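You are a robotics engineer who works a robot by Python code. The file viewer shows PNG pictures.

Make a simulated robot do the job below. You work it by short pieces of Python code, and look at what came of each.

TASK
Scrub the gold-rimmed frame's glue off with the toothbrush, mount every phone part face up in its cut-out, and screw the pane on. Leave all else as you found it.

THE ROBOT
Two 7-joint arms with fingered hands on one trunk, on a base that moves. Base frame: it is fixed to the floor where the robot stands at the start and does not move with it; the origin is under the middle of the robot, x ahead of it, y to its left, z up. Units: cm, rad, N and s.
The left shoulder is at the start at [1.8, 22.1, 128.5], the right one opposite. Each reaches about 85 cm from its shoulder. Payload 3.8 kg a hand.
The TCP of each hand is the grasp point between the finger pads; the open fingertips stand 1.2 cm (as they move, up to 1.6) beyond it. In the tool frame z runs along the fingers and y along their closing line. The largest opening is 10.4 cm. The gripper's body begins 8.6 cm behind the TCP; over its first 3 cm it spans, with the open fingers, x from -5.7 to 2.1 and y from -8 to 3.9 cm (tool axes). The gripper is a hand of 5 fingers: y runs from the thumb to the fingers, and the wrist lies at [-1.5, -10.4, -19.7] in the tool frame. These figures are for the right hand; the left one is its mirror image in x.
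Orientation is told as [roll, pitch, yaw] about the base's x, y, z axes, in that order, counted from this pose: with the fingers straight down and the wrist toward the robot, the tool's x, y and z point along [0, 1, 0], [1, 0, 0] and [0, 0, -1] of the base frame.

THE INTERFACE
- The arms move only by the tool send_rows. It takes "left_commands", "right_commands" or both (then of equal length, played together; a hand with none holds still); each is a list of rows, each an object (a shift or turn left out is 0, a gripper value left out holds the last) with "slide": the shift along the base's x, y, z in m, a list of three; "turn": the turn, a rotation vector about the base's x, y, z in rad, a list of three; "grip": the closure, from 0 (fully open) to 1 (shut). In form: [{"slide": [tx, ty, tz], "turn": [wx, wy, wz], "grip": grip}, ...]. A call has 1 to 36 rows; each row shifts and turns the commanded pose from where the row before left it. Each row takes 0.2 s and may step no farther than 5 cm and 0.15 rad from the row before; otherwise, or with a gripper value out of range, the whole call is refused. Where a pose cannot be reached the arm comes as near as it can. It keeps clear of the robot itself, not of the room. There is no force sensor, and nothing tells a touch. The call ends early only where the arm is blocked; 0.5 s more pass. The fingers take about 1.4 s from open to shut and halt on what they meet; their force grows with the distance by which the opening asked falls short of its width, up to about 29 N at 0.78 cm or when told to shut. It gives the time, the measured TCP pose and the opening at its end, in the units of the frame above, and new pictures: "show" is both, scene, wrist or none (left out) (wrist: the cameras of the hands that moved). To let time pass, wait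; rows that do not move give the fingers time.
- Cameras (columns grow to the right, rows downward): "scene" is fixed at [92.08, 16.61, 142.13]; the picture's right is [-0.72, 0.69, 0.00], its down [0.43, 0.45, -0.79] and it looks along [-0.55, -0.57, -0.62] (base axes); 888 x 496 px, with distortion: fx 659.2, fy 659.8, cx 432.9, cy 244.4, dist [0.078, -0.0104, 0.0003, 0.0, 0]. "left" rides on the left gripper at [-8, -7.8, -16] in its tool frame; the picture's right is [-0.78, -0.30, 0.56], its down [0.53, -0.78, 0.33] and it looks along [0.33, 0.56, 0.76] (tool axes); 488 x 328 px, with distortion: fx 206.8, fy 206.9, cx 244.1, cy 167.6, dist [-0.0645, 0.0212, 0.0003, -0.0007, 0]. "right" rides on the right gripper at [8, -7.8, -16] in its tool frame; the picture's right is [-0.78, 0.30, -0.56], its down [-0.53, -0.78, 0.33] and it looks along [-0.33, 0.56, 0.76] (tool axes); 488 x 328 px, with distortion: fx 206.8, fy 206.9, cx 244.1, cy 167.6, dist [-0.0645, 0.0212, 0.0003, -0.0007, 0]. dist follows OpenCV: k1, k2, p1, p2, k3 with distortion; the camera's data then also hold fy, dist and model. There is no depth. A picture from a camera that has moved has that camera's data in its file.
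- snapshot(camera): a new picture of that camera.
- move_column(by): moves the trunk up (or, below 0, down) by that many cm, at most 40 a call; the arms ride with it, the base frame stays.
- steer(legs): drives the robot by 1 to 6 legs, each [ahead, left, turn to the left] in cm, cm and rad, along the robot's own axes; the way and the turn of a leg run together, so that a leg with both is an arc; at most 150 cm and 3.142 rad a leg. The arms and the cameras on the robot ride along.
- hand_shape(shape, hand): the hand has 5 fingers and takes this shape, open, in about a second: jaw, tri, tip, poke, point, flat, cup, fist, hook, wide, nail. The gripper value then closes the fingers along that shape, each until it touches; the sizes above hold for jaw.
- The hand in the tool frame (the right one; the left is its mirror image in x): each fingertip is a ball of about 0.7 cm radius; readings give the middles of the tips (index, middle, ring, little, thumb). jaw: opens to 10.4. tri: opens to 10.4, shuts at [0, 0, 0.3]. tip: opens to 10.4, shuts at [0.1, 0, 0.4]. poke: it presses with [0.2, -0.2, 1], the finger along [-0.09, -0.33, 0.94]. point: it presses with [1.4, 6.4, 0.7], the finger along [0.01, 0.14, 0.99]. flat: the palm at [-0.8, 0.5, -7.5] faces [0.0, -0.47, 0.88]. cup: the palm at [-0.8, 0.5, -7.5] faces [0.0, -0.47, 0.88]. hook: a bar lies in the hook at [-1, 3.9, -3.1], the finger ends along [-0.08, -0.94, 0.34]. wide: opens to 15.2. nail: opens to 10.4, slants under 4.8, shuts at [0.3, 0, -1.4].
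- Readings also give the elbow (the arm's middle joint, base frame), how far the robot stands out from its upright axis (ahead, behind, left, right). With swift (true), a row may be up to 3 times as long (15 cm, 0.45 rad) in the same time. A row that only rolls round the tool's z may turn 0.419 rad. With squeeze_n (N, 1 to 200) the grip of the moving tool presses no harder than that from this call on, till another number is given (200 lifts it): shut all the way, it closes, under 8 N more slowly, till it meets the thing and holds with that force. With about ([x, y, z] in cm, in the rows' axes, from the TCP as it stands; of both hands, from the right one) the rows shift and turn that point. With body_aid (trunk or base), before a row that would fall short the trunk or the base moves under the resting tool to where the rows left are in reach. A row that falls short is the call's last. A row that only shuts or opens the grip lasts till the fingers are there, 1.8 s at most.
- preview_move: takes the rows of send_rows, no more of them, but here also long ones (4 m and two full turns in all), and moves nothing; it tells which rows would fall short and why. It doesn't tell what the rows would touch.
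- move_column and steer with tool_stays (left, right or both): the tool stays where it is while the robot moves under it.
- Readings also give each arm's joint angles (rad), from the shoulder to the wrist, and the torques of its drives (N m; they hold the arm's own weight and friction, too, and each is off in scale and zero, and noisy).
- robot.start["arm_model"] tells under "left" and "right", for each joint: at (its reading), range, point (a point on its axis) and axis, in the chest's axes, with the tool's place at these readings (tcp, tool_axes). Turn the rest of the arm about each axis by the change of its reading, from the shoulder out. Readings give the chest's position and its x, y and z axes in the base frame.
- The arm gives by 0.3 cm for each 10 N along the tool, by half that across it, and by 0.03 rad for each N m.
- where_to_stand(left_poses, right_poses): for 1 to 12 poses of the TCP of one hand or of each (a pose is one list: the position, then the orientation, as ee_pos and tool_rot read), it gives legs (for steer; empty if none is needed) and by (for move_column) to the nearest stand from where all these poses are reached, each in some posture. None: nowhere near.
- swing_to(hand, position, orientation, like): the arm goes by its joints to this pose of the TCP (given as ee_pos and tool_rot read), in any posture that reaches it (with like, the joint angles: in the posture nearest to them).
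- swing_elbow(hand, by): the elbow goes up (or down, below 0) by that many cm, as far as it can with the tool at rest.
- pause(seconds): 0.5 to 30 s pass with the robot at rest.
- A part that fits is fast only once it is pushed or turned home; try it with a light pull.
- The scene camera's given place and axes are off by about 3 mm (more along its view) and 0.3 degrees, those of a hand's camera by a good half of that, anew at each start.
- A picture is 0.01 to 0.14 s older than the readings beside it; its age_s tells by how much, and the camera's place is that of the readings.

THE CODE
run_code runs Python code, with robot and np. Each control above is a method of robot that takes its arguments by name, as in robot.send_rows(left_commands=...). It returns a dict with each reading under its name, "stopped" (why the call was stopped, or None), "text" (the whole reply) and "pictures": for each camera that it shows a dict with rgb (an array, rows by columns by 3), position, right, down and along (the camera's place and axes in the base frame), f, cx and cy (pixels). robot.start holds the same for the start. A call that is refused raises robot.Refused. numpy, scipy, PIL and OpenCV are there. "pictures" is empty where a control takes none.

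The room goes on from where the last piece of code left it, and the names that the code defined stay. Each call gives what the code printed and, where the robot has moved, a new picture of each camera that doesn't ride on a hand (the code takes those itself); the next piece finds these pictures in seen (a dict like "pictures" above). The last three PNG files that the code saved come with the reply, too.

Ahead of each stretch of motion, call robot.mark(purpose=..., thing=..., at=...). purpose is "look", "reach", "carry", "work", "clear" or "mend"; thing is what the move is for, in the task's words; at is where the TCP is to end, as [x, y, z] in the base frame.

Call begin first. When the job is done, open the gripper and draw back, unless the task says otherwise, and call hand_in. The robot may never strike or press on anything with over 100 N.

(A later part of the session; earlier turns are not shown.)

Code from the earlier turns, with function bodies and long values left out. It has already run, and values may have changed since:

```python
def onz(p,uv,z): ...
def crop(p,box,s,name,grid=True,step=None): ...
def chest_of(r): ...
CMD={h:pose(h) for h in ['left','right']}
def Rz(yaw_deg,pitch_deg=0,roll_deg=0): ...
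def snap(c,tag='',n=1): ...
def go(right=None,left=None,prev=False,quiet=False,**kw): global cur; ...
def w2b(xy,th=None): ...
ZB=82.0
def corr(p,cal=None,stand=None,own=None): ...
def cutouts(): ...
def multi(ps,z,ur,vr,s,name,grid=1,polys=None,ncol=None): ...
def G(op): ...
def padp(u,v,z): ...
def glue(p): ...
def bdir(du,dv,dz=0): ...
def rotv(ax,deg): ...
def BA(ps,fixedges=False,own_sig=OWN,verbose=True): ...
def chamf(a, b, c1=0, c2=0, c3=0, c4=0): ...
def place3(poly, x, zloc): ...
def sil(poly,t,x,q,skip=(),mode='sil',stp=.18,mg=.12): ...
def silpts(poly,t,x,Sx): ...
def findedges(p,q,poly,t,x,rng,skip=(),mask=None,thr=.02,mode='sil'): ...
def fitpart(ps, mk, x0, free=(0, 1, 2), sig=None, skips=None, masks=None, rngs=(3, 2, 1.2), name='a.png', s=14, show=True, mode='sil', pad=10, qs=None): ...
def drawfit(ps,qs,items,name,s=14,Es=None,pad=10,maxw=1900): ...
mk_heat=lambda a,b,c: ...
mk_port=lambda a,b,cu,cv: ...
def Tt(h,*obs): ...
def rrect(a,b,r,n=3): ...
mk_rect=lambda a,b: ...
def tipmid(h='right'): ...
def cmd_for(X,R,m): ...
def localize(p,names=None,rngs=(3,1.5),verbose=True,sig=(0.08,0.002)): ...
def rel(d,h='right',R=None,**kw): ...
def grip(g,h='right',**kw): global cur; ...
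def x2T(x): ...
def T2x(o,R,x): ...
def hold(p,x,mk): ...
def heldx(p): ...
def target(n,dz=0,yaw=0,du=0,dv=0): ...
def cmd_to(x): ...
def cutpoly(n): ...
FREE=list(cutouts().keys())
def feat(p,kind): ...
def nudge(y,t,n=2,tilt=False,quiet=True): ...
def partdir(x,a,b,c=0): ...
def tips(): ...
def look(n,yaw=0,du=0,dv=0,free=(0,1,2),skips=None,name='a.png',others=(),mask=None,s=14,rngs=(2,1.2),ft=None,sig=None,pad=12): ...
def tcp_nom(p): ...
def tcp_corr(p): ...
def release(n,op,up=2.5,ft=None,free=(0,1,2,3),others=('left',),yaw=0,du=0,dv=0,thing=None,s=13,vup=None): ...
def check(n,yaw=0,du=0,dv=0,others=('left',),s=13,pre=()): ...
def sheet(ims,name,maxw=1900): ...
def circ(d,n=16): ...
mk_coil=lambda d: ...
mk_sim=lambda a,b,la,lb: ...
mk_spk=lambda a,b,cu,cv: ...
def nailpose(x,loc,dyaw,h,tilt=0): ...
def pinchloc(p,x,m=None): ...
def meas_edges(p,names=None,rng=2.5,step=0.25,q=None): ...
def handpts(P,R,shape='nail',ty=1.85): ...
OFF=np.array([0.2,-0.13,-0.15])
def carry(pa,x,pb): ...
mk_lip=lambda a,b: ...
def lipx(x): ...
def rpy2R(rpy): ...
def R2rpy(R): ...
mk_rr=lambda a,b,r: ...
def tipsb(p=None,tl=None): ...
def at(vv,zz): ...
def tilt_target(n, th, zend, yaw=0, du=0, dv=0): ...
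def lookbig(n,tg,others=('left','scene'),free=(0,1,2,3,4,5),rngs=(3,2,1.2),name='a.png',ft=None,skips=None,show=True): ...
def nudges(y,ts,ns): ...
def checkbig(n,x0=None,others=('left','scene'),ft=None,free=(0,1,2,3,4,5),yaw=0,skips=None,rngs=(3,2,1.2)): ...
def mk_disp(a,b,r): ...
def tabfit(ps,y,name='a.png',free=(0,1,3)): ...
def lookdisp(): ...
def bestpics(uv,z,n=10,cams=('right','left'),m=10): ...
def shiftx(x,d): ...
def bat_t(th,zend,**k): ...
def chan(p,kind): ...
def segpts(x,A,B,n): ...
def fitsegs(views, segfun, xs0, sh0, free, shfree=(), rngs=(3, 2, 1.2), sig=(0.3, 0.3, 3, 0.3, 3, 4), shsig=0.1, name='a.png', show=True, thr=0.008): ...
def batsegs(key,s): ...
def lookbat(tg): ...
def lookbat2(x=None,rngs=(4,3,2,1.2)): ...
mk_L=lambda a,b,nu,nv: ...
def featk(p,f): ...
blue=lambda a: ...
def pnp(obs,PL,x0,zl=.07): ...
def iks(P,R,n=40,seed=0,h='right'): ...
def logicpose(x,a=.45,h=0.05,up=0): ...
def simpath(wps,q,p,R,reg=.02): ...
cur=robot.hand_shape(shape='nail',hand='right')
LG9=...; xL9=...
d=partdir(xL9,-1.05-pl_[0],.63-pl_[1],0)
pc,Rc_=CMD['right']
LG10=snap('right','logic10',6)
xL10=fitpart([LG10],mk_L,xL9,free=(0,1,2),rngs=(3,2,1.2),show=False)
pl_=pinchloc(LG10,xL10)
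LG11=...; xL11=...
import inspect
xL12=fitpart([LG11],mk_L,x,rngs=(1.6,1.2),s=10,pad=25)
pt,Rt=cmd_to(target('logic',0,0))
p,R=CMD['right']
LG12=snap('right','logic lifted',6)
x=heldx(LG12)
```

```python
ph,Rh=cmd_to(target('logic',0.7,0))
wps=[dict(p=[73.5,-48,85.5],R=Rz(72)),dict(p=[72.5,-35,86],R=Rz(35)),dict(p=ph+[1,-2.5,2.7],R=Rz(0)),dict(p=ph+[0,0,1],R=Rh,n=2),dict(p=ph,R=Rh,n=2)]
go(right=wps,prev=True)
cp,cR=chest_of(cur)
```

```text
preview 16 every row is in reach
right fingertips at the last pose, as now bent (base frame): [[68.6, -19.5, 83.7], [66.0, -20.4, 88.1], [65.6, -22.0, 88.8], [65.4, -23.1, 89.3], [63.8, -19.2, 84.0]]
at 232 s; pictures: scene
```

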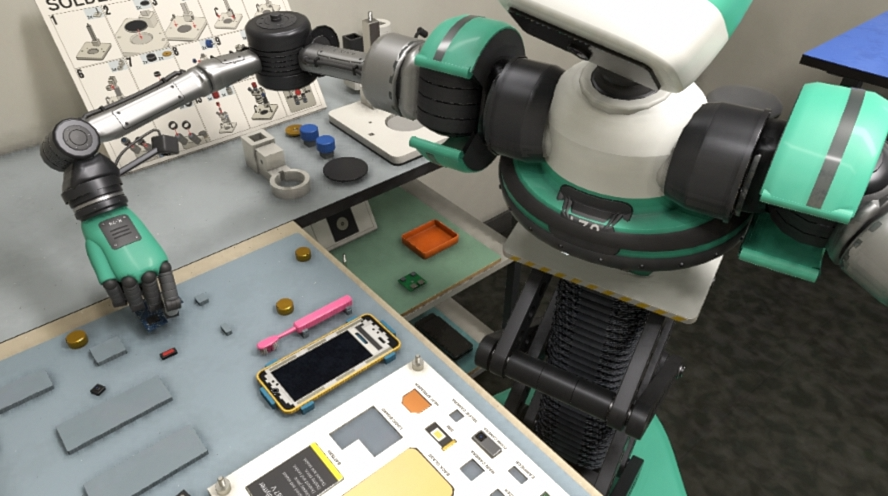

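```python
go(right=wps)
ps,y=look('logic',0,rngs=(2,1.2),s=10,pad=22)
```

```text
right t 235.7 pos [ 66.24 -19.64  82.41] err [ 0.29 -0.25 -0.18] rpy [-0.7  0.5 -3.4] open 0.17 elbow [60.13, -52.95, 106.28] q [1.969, 0.798, -1.759, 2.346, 0.96, -1.639, 1.869] chest [24.43, -19.42, 105.43]
loc right 151 res 0.05 [-0.062  0.018 -0.069] [-0.082 -0.047  0.026]
carried [10.474  3.868  0.046 83.117 -0.652  0.243]
fit [10.516  3.986 -0.729 83.117 -0.652  0.243  0.1    5.79   5.38   0.8   -0.205] res [(11, 0.44)]
to go (u,v,yaw,height) [-0.201 -0.072] 0.73 0.704
at 236 s; pictures: scene, a.png
```

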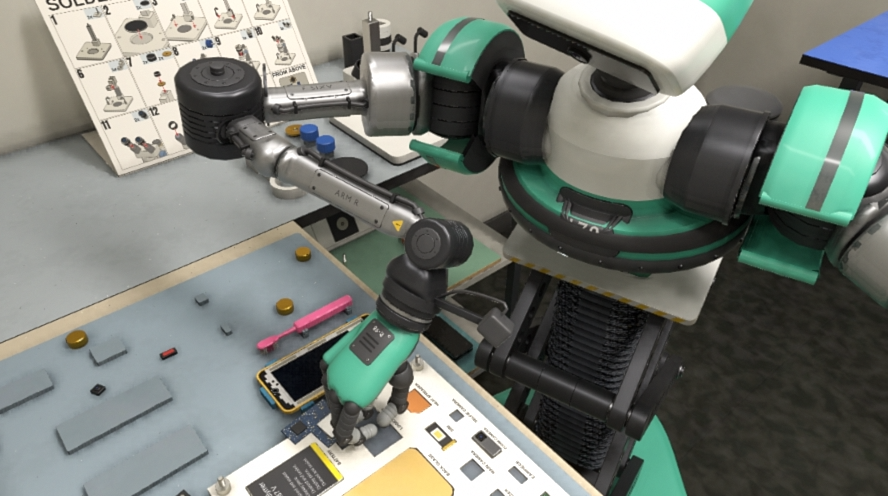

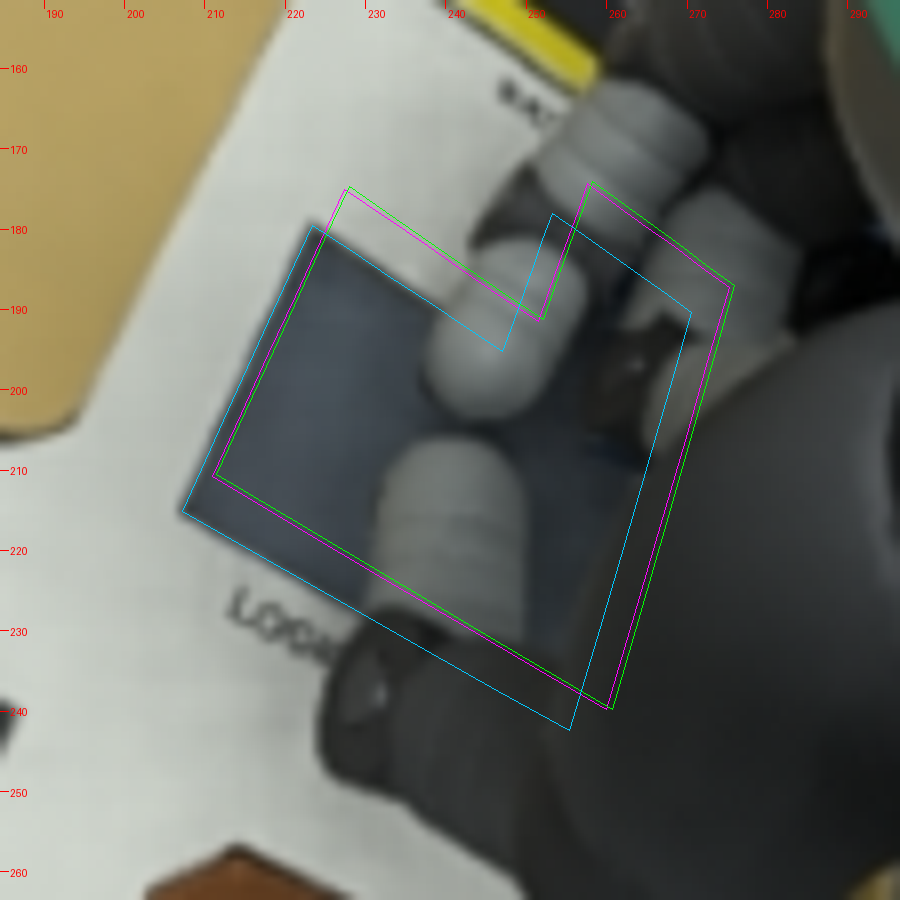

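```python
S31=snap('scene','logic dropped',8);SL31=snap('left','logic dropped',8)
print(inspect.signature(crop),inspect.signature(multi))
a=crop(S31,(250,370,420,480),8,'a.png')
b=crop(ps[0],(200,90,380,260),5,'b.png')
from PIL import Image
Image.fromarray(SL31['rgb']).resize((976*1,656)).save('c.png')
```

```text
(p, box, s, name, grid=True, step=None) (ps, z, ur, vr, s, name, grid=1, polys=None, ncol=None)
at 236 s; pictures: a.png, b.png, c.png
```

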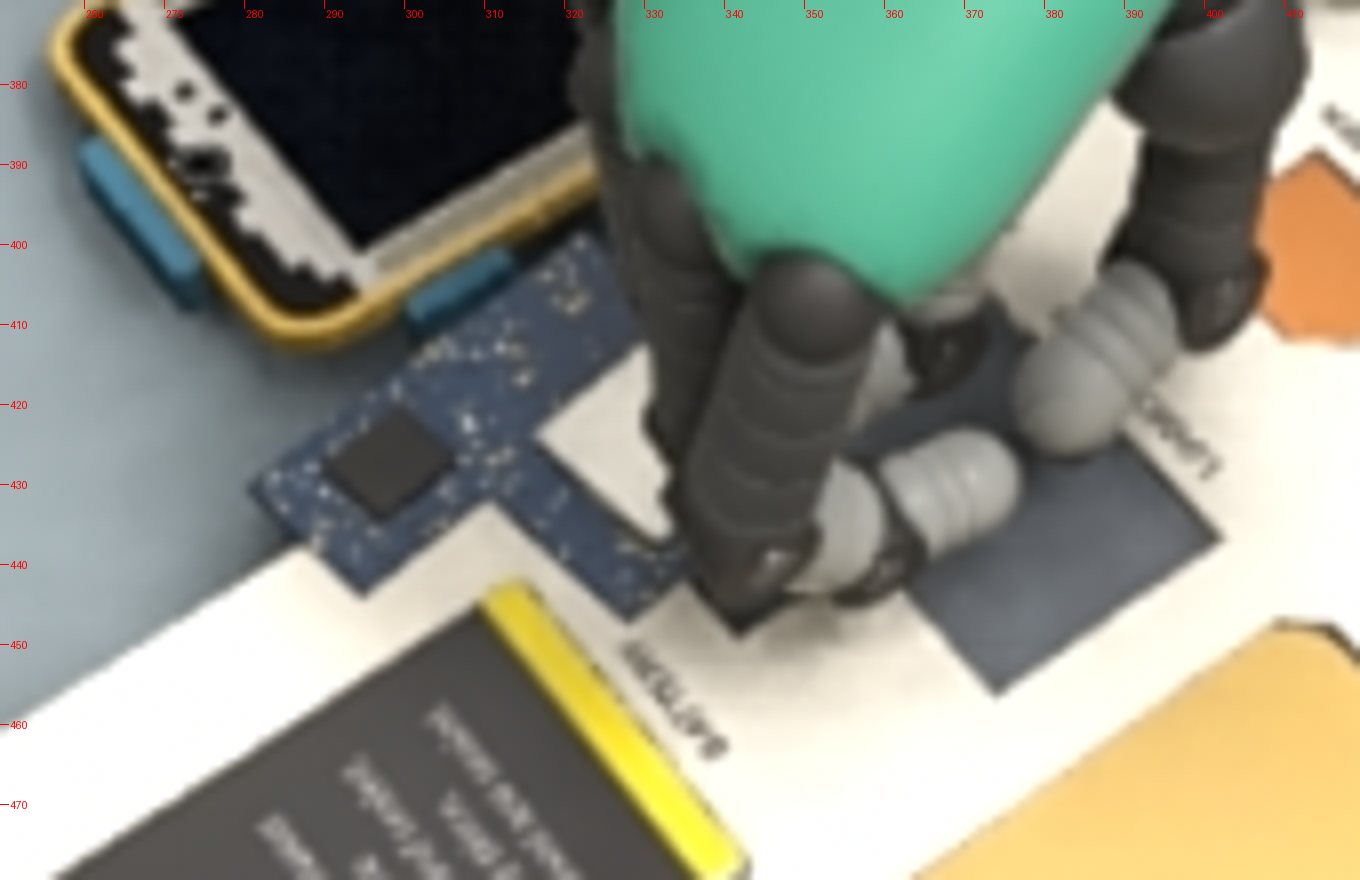

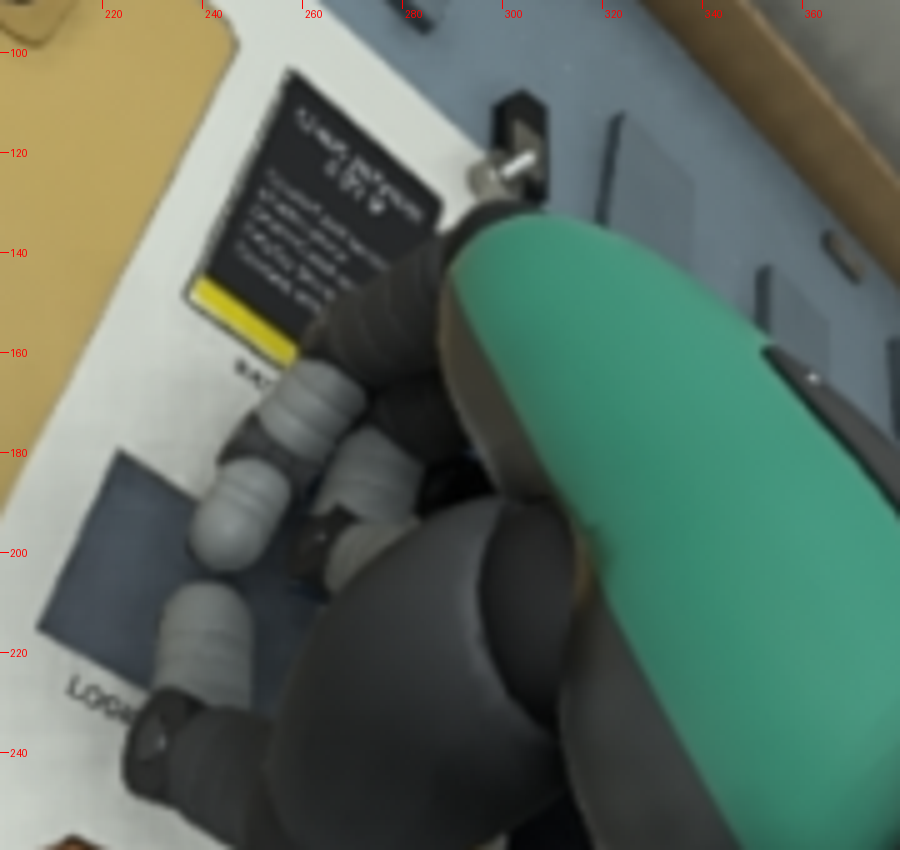

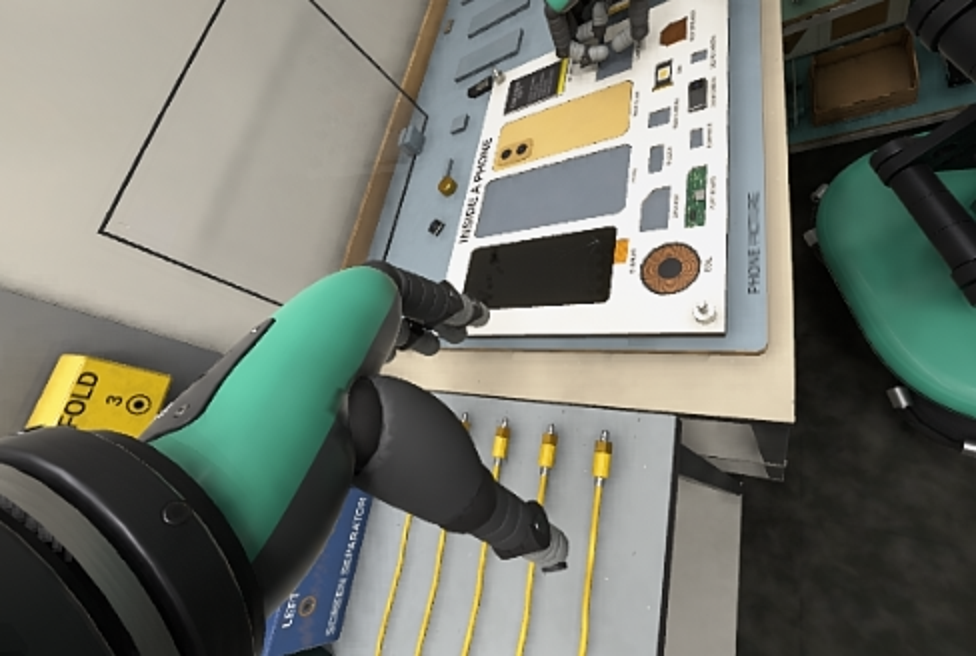

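```python
q=corr(S31)
for z in (82.51,):
    P=onz(q,np.array([[280.5,430.3],[294.8,444.2],[311,432.5],[328,447.2],[322,398]]),z);print(P)
```

```text
[[ 73.273 -26.805  82.51 ]
 [ 73.167 -24.28   82.51 ]
 [ 71.101 -24.289  82.51 ]
 [ 70.889 -21.543  82.51 ]
 [ 67.524 -27.219  82.51 ]]
at 236 s; pictures: none, as the robot has not moved
```

```python
print(w2b(P))
# corners: poly idx: 1 (far right), 2 (far, notch), 3 (notch inner), 4 (notch left), 0 (near right)
x0=np.array([14.1,-0.1,8,ZB,0,0,.1,5.79,5.38,.8,-.205])
xa=pnp([(S31,1,np.array([280.5,430.3])),(S31,2,np.array([294.8,444.2])),(S31,3,np.array([311,432.5])),(S31,4,np.array([328,447.2])),(S31,0,np.array([322,398]))],mk_L(*x0[7:]),x0,zl=.1)
xb=fitpart([S31],mk_L,x0*0+np.r_[xa[:3],ZB,0,0,x0[6:]] if abs(xa[3]-ZB)<.3 else np.r_[14.05,-0.1,8,ZB,0,0,x0[6:]],s=10,pad=20,rngs=(4,3,2,1.2))
```

```text
[[16.986 -2.414]
 [16.702  0.098]
 [14.641 -0.058]
 [14.236  2.667]
 [11.28  -3.232]]
pnp [13.66 -0.4   7.8  81.97 -1.61  0.55] 0.87
fit [13.811 -0.119  7.54  82.413  0.     0.     0.1    5.79   5.38   0.8   -0.205] res [(70, 0.08)]
at 236 s; pictures: a.png
```

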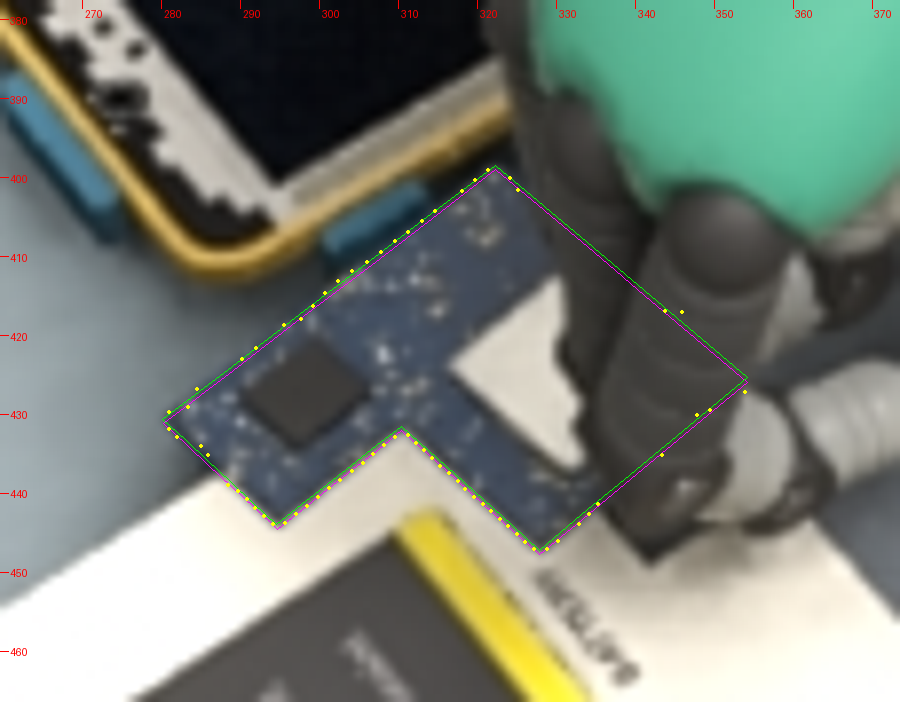

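```python
print(cutouts()['battery'] if 'battery' in cutouts() else cutouts().keys())
xL13=xb.copy()
p1,R1=nailpose(xL13,(-1.05,0.52),0,1.2)
robot.mark(purpose='mend',thing='logic board',at=[float(a) for a in p1+OFF-[0,0,1.2]])
p,R=CMD['right']
go(right=[dict(p=(p+p1)/2+[0,0,.9],R=Rz(0),n=2,g0=1,g=G(2.5)),dict(p=p1,R=R1,n=3,g0=G(2.5),g=G(4.7))])
grip(G(4.7))
LG13=snap('right','logic regrasp',8);localize(LG13,[k for k in FREE if k!='logic'])
xL14=fitpart([LG13,S31],mk_L,xL13,s=8,pad=25,rngs=(3,2,1.2))
print(pinchloc(LG13,xL14));tips()
```

```text
[np.float64(14.848820375334407), np.float64(22.95800315746246), np.float64(1.0601881873146373), np.float64(6.7753114720575365)]
right t 237.3 pos [ 69.41 -24.    82.8 ] err [ 0.33 -0.15 -0.22] rpy [-0.4  0.2  3.3] open 4.6 elbow [56.25, -58.44, 106.63] q [1.99, 1.042, -1.784, 2.368, 0.916, -1.45, 1.588] chest [24.44, -19.45, 105.53]
grip 237.5 open 4.61 [0.04, 3.03, -1.29] [-0.82, -0.33, -4.72] [0.07, -3.04, -1.47] pos [69.39, -23.99, 82.8] None
loc right 86 res 0.04 [-0.074  0.128 -0.081] [-0.08  -0.048  0.034]
fit [13.81  -0.115  7.436 82.413  0.     0.     0.1    5.79   5.38   0.8   -0.205] res [(67, 0.13), (70, 0.1)]
[-0.77   0.495  1.227]
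tips [0.04, 3.03, -1.29] [0.07, -3.04, -1.47] gap 6.07
at 238 s; pictures: scene, a.png
```

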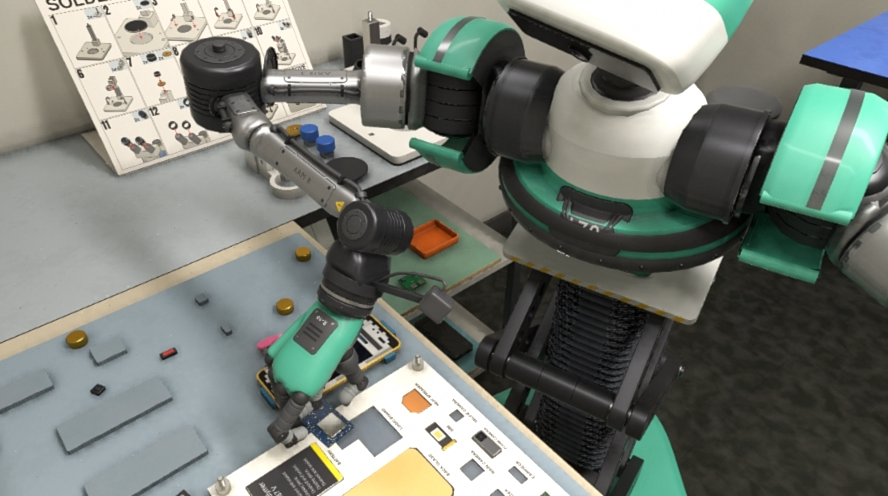

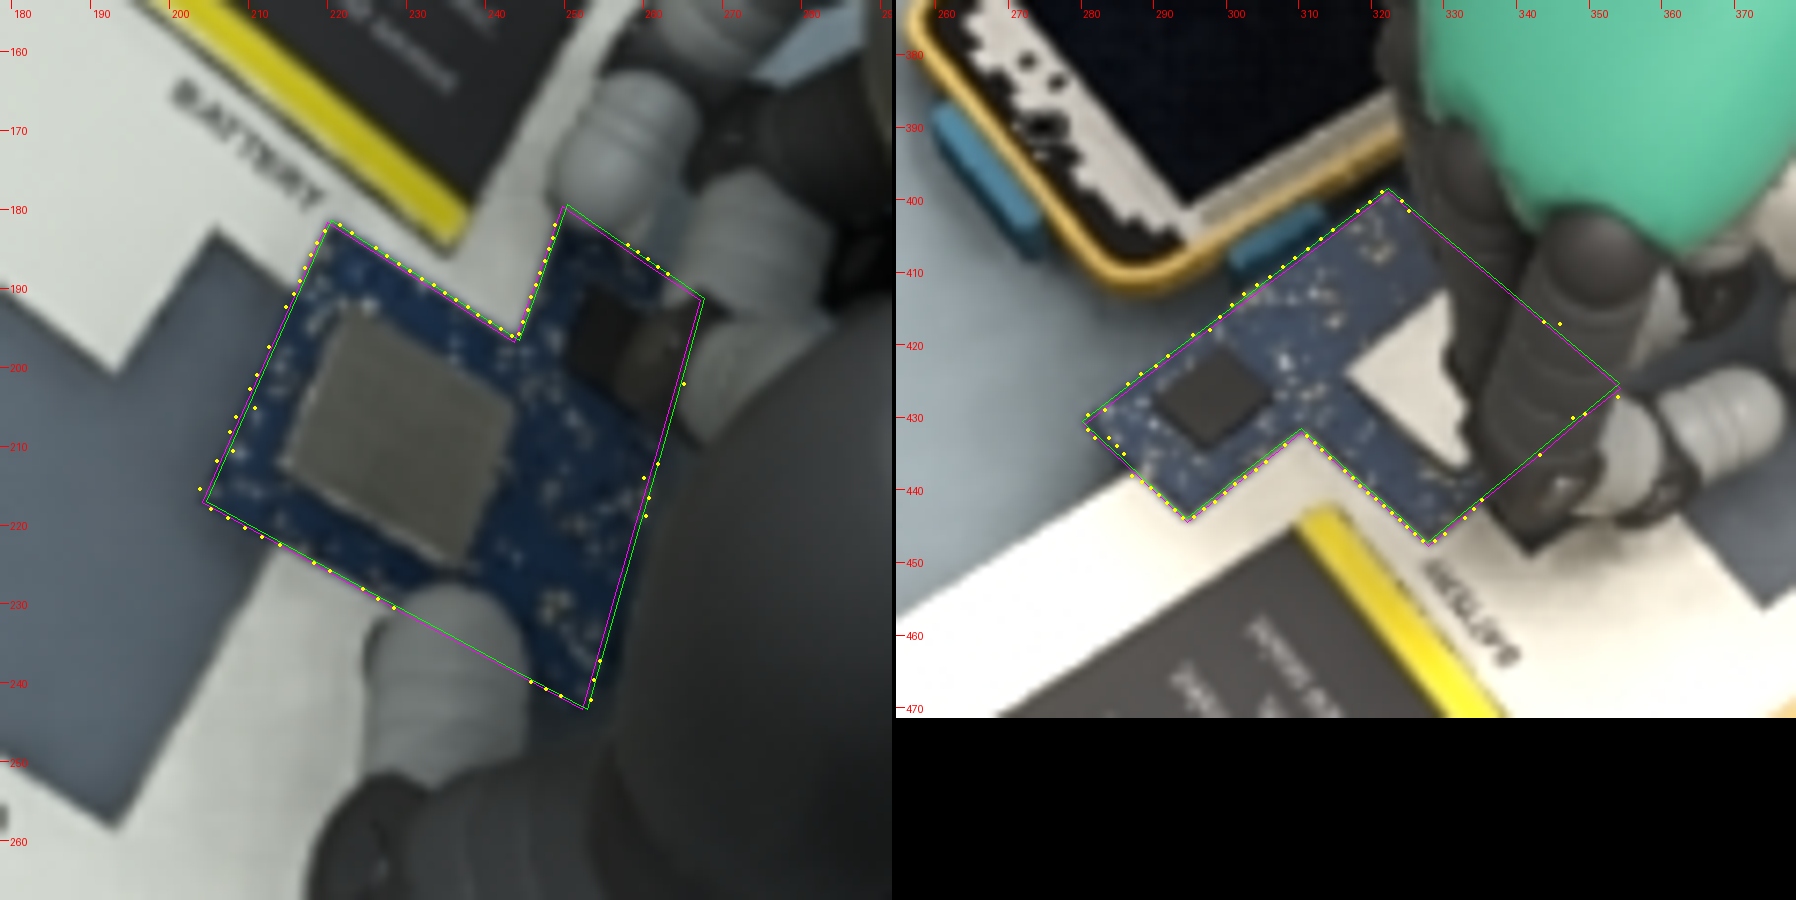

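```python
l=pinchloc(LG13,xL14)
d=partdir(xL14,-1.05-l[0],0.55-l[1],0)+np.array([0,0,-l[2]+0.03])
p,R=CMD['right']
go(right=[dict(p=p+d*[1,1,.5],n=1),dict(p=p+d,n=2)])
LG14=snap('right','logic down',6);localize(LG14,[k for k in FREE if k!='logic'])
xL15=fitpart([LG14],mk_L,xL14,s=10,pad=25,rngs=(2,1.2));print(pinchloc(LG14,xL15))
```

```text
right t 238.6 pos [ 69.1  -23.86  81.76] err [ 0.31 -0.05 -0.07] rpy [-0.3  0.2  3.4] open 4.64 elbow [56.27, -58.53, 105.96] q [1.962, 1.038, -1.799, 2.377, 0.874, -1.445, 1.613] chest [24.43, -19.44, 105.53]
loc right 75 res 0.04 [-0.043  0.084  0.001] [-0.092  0.023  0.063]
fit [13.81  -0.093  7.379 82.413  0.     0.     0.1    5.79   5.38   0.8   -0.205] res [(59, 0.13)]
[-1.127  0.562  0.058]
at 239 s; pictures: scene, a.png
```

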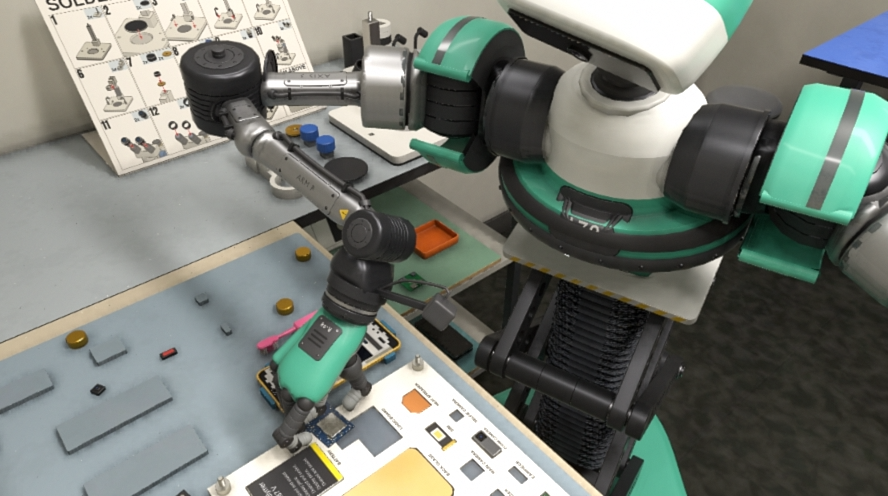

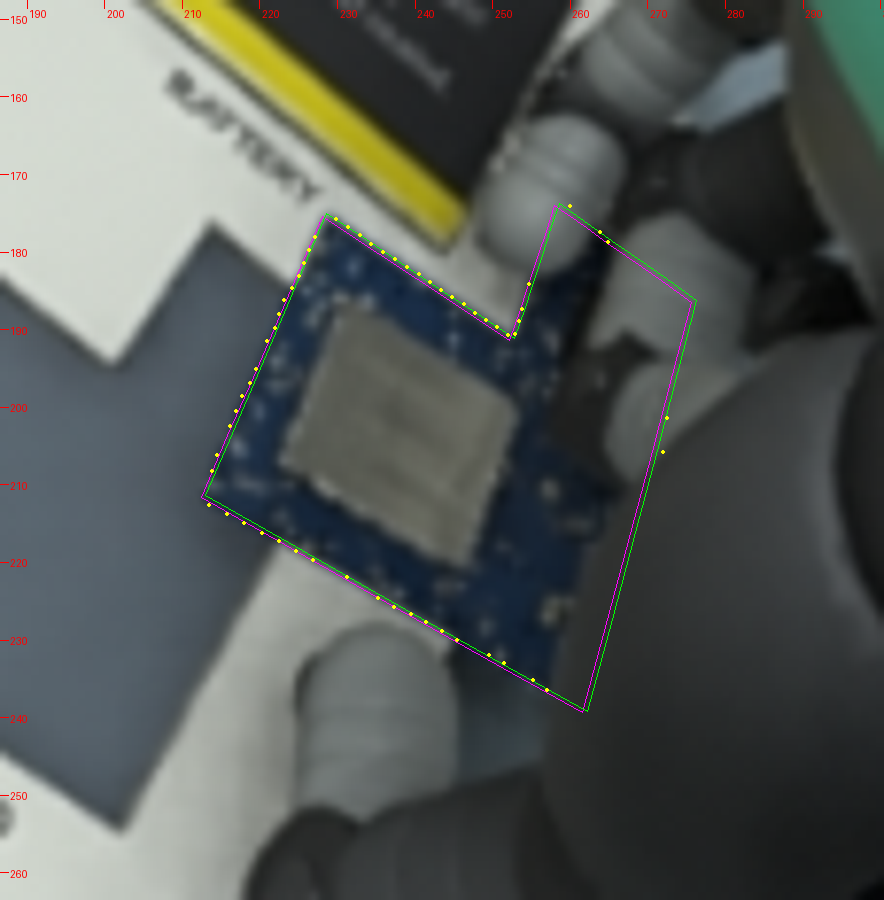

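```python
grip(1,squeeze_n=5);tips()
LG15=snap('right','logic pinched',6);localize(LG15,[k for k in FREE if k!='logic'])
xL16=fitpart([LG15],mk_L,xL15,s=10,pad=25,rngs=(3,2,1.2));print(pinchloc(LG15,xL16))
```

```text
grip 240.2 open 2.29 [0.3, 1.61, -1.48] [-0.89, -0.3, -5.01] [0.18, -2.16, -1.66] pos [69.11, -23.86, 81.76] None
tips [0.3, 1.61, -1.48] [0.18, -2.16, -1.66] gap 3.77
loc right 77 res 0.04 [-0.041  0.071  0.043] [-0.072 -0.012  0.059]
fit [13.747  0.062  9.168 82.413  0.     0.     0.1    5.79   5.38   0.8   -0.205] res [(31, 0.12)]
[-1.064  0.422  0.071]
at 240 s; pictures: scene, a.png
```

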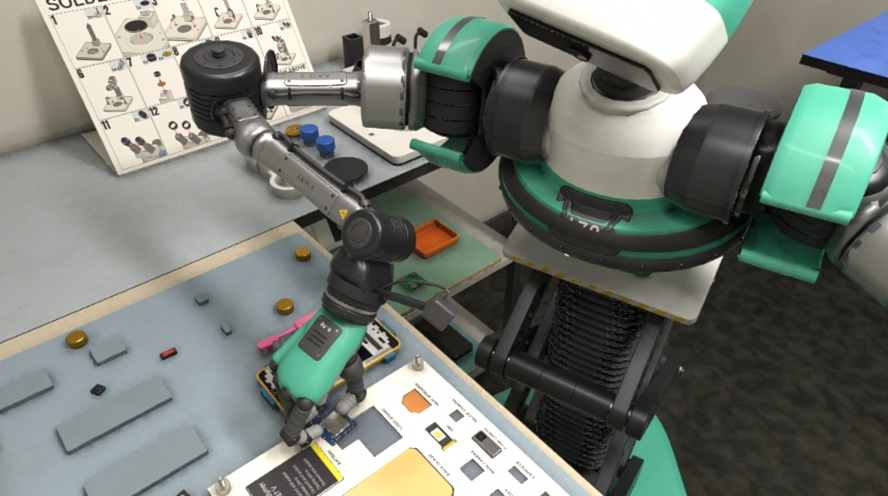

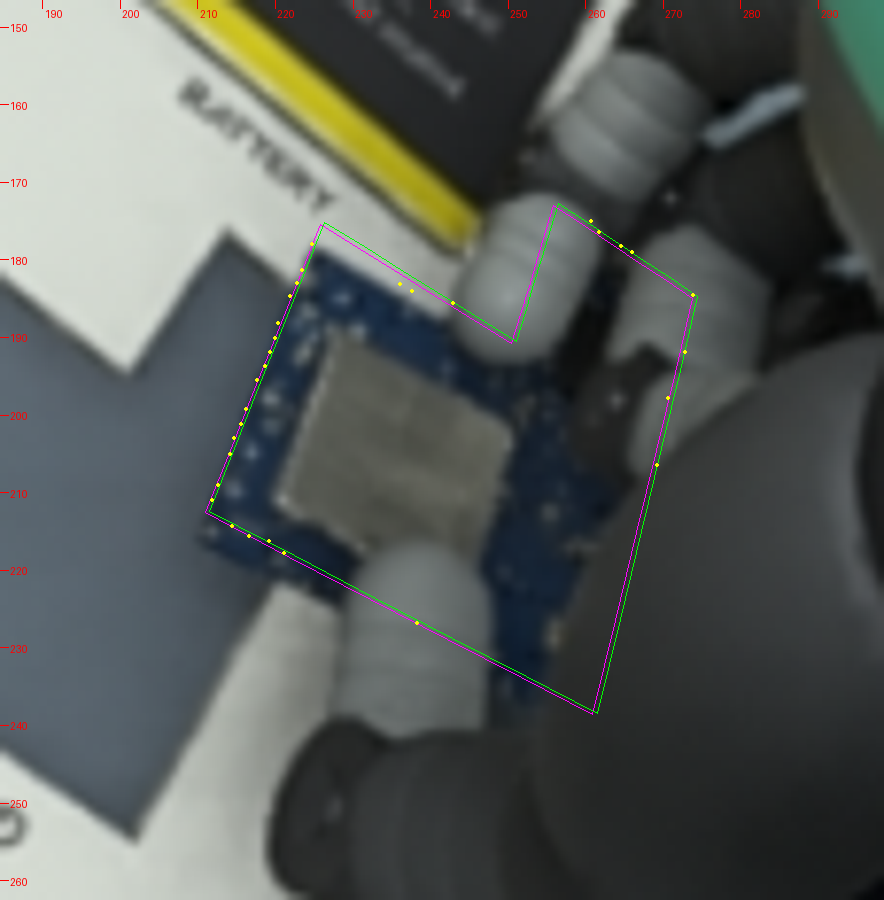

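```python
x=xL15.copy();x[0]-=0.45;x[1]+=0.05
S32=snap('scene','logic pinched',8)
xL16=fitpart([LG15,S32],mk_L,x,s=8,pad=25,rngs=(2,1.2));print(pinchloc(LG15,xL16))
```

```text
fit [13.447  0.019  9.399 82.413  0.     0.     0.1    5.79   5.38   0.8   -0.205] res [(42, 0.13), (54, 0.12)]
[-0.759  0.419  0.071]
at 240 s; pictures: a.png
```

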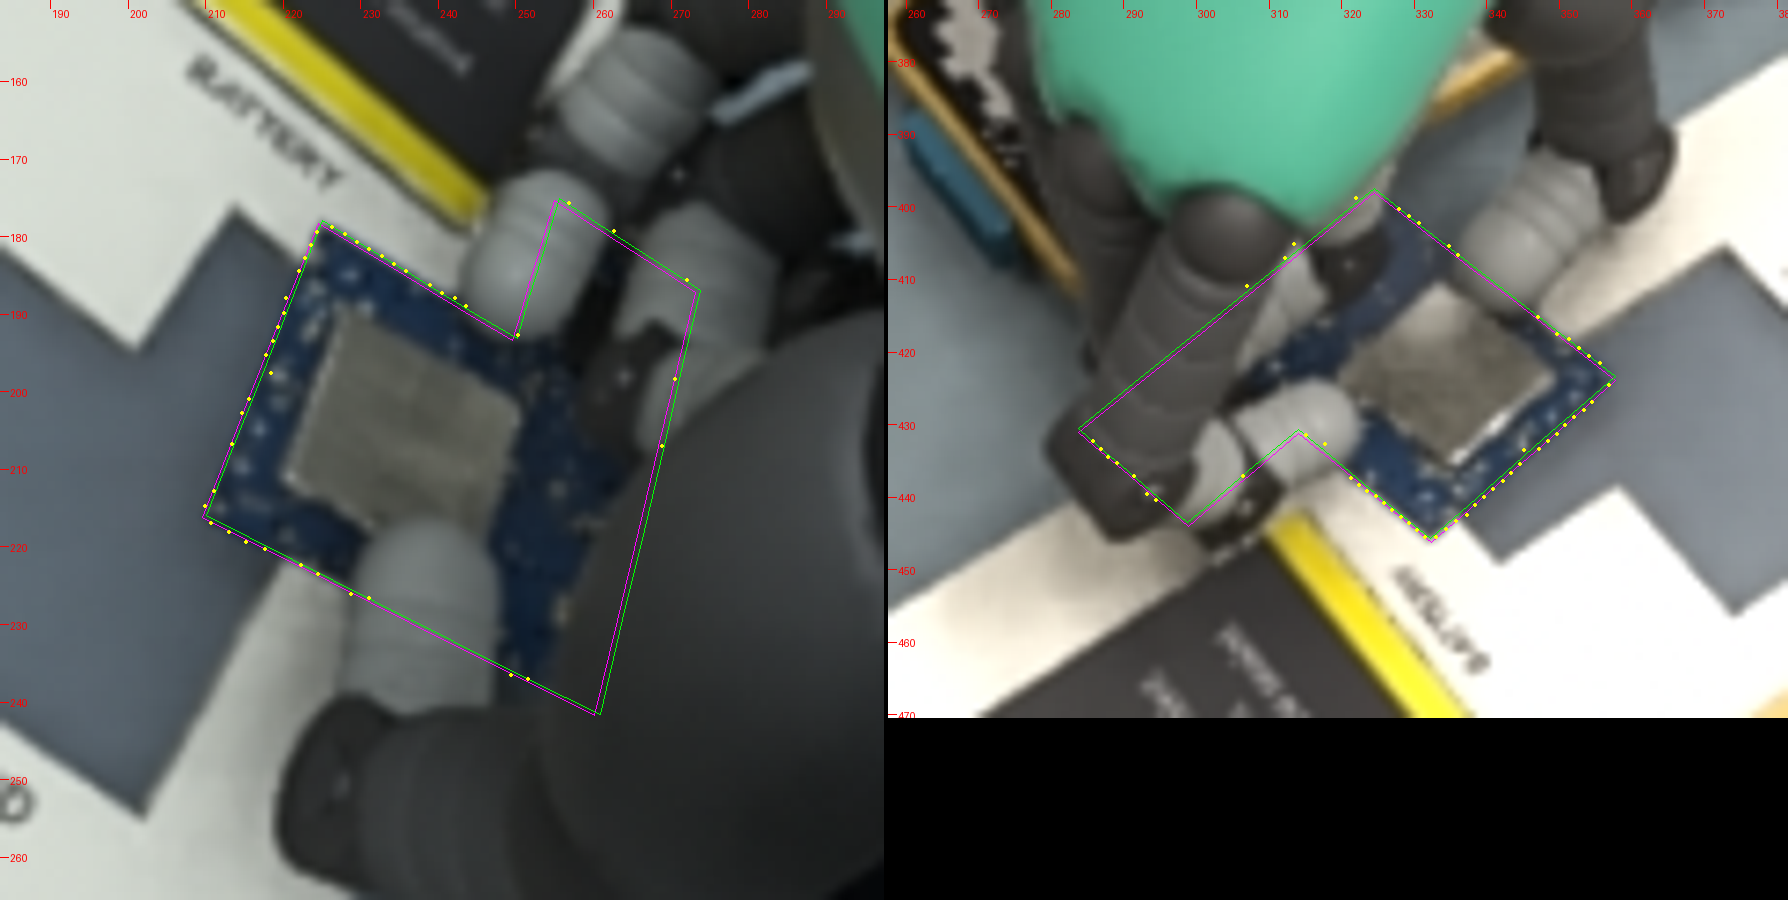

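```python
hold(LG15,xL16,mk_L)
pt,Rt=cmd_to(target('logic',0,0))
robot.mark(purpose='carry',thing='logic board',at=[float(a) for a in pt+OFF])
t1=xL16.copy();t1[3]=ZB+.3
t2=t1.copy();t2[:3]=[11.5,0.7,5]
t3=target('logic',.3,0)
nudges(xL16,[t1,t2,t3],[2,4,6])
ps,y=look('logic',0,rngs=(2,1.2),s=10,pad=22);tips()
```

```text
in tool [-0.243  0.693 -0.668]
loc right 135 res 0.06 [-0.101 -0.083  0.022] [-0.067  0.059  0.323]
carried [10.366  3.895  0.352 82.616  0.037 -0.077]
fit [10.355  4.025 -0.23  82.616  0.037 -0.077  0.1    5.79   5.38   0.8   -0.205] res [(34, 0.09)]
to go (u,v,yaw,height) [-0.039 -0.111] 0.23 0.203
tips [0.3, 1.46, -1.29] [0.26, -1.8, -1.35] gap 3.26
at 243 s; pictures: scene, a.png
```

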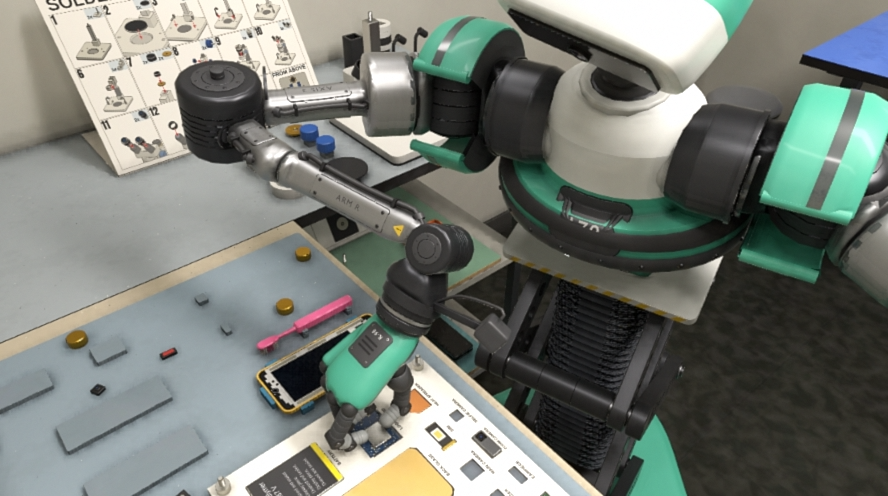

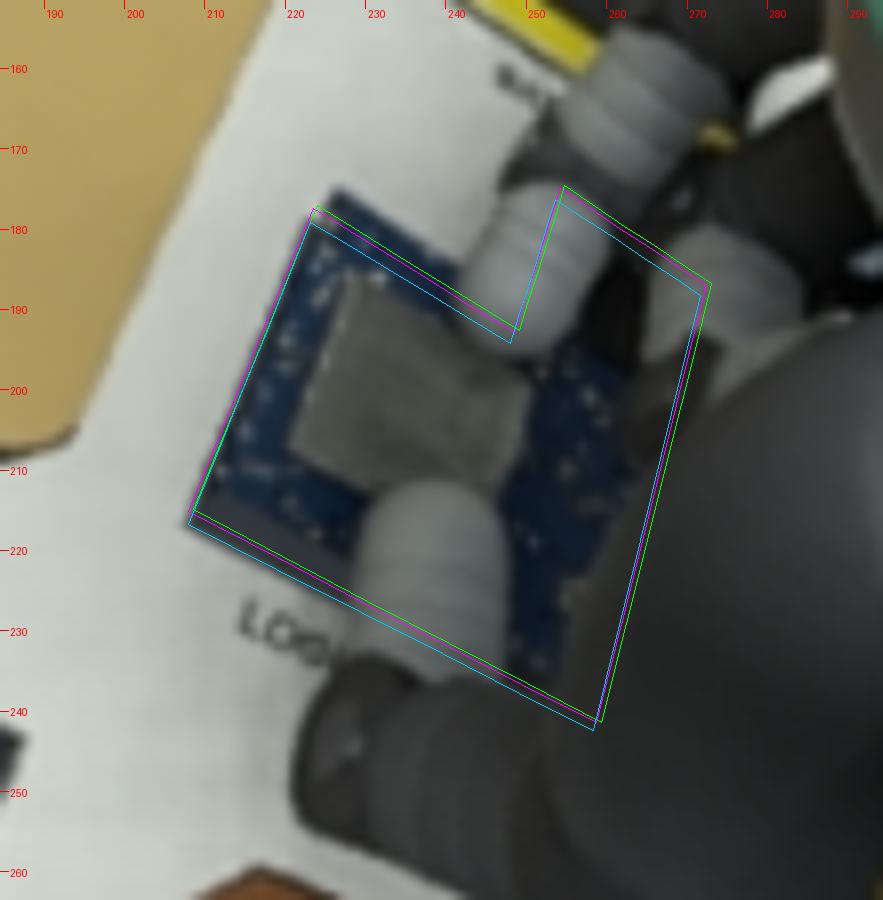

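```python
LG16=ps[0];S33=snap('scene','logic hover',8)
x=y.copy();x[0]+=0.33;x[1]-=.05
xL17=fitpart([LG16,S33],mk_L,x,s=8,pad=22,rngs=(2,1.2),free=(0,1,2,3),sig={3:.15});print(target('logic')[:3]-xL17[:3],xL17[3]-ZB)
```

```text
fit [10.742  3.985 -0.3   82.492  0.037 -0.077  0.1    5.79   5.38   0.8   -0.205] res [(38, 0.11), (49, 0.11)]
[-0.426 -0.071  0.3  ] 0.07898116834152802
at 243 s; pictures: a.png
```

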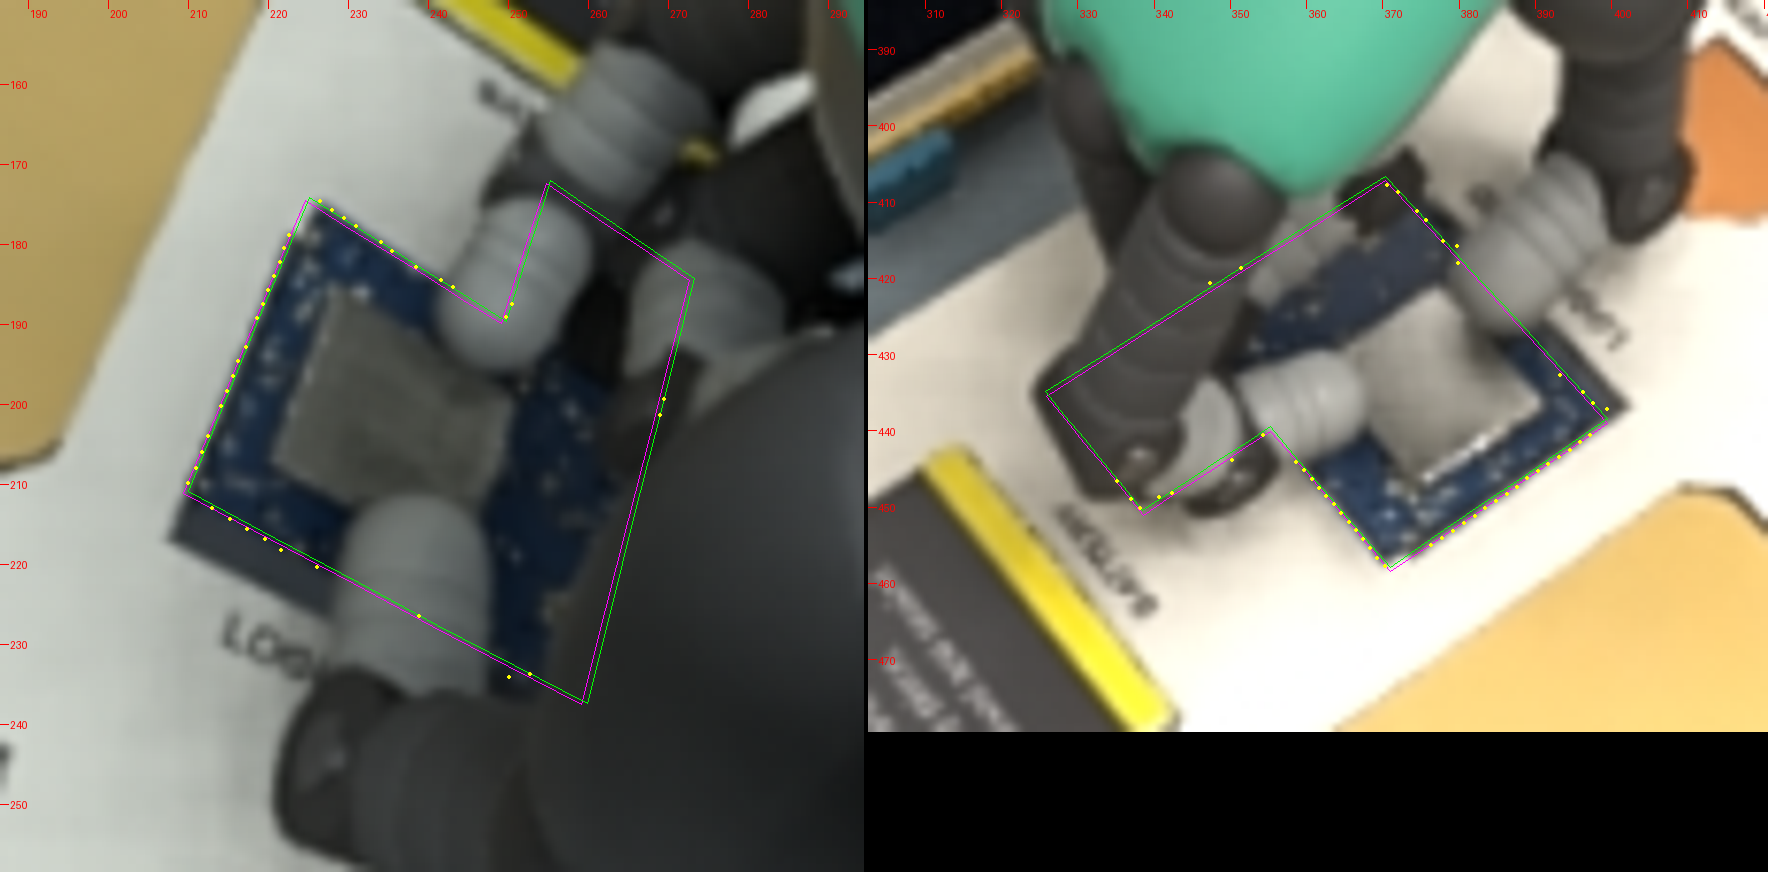

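```python
hold(LG16,xL17,mk_L)
nudge(xL17,target('logic',0.06,0),3)
ps,y=look('logic',0,others=('scene',),free=(0,1,2,3),rngs=(2,1.2),s=8,pad=22);tips()
```

```text
in tool [-0.142  1.066 -0.546]
loc right 138 res 0.05 [ 0.011  0.072 -0.031] [-0.114 -0.032  0.071]
carried [10.31   3.946 -0.039 82.433  0.025 -0.078]
fit [10.32   3.914 -0.331 82.329  0.025 -0.078  0.1    5.79   5.38   0.8   -0.205] res [(44, 0.12), (53, 0.15)]
to go (u,v,yaw,height) [-0.005 -0.   ] 0.33 -0.084
tips [0.3, 1.45, -1.31] [0.24, -1.79, -1.4] gap 3.24
at 244 s; pictures: scene, a.png
```

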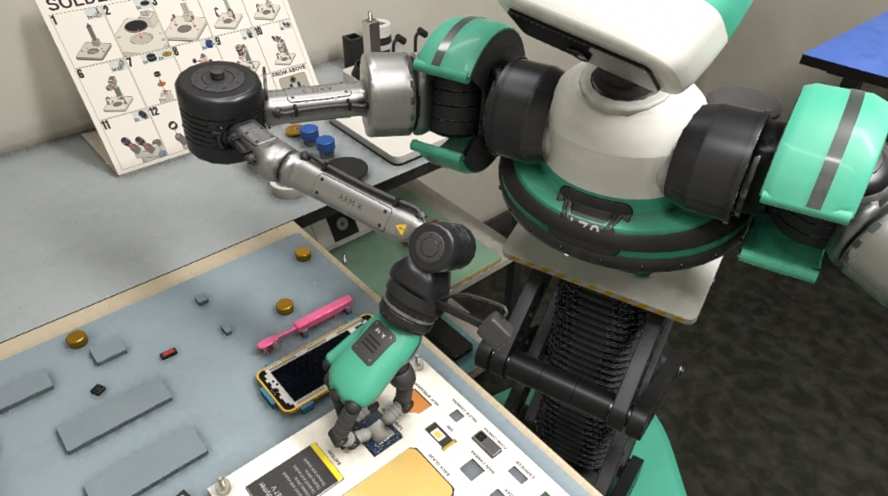

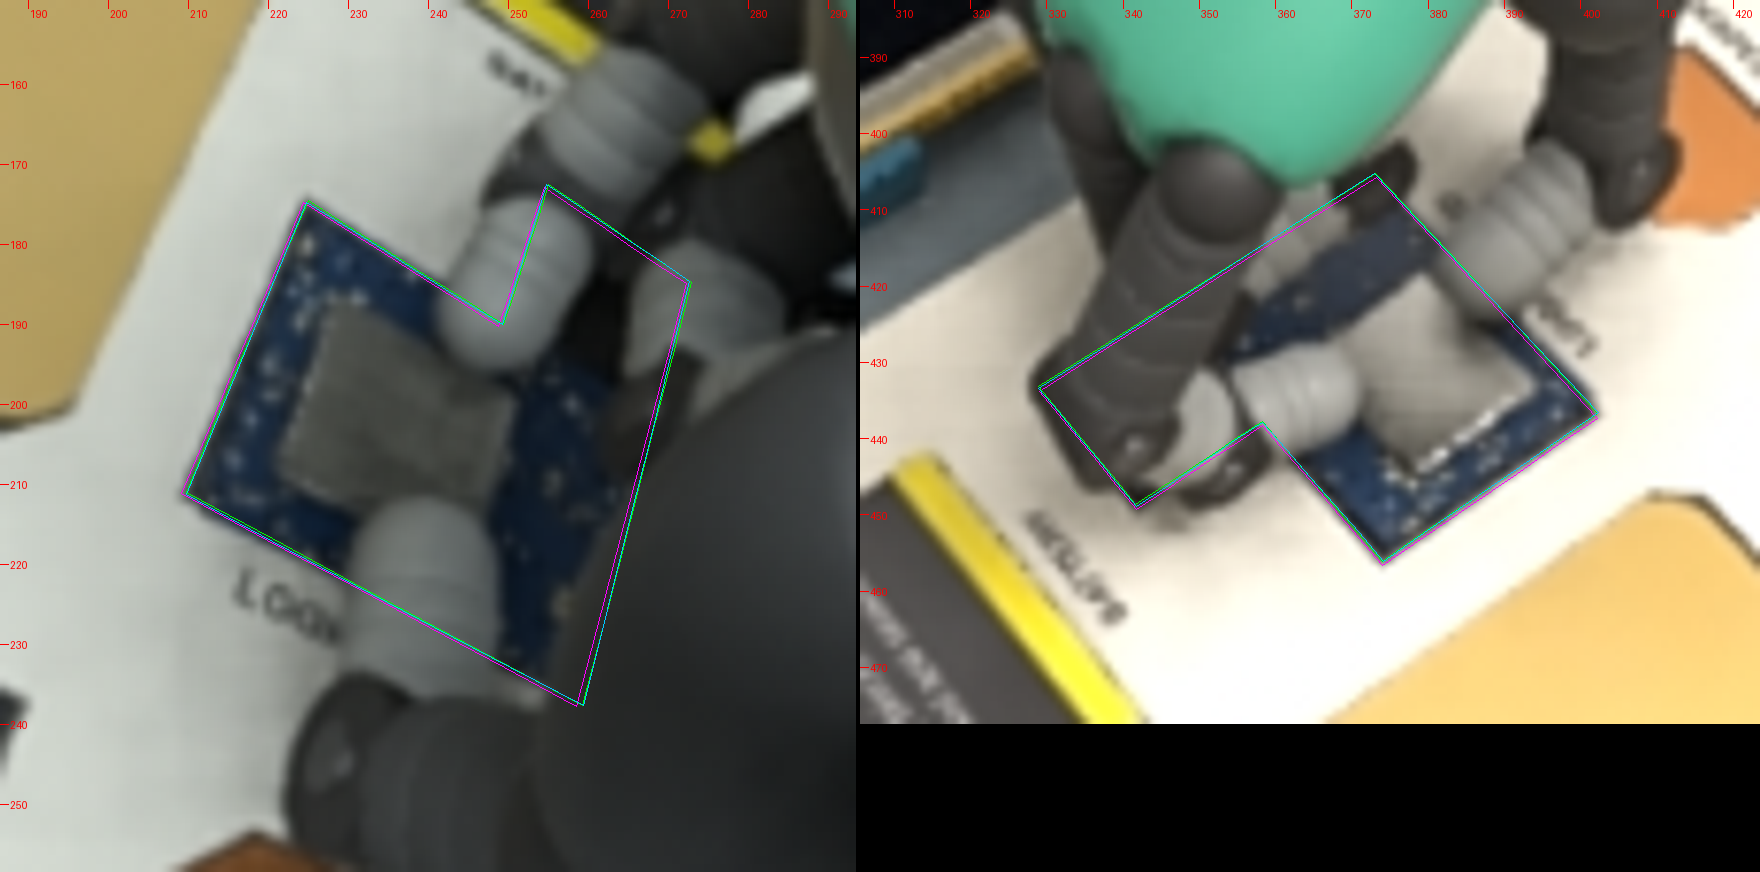

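```python
rel([0,0,-0.1],n=1,quiet=True)
pc=release('logic',3.0,thing='logic board',others=('scene',),s=9)
```

```text
grip 245.9 open 3.06 [0.15, 2.26, -1.4] [-0.92, -0.37, -4.78] [0.22, -2.28, -1.51] pos [65.87, -19.7, 81.84] None
at 247 s; pictures: scene, b.png
```

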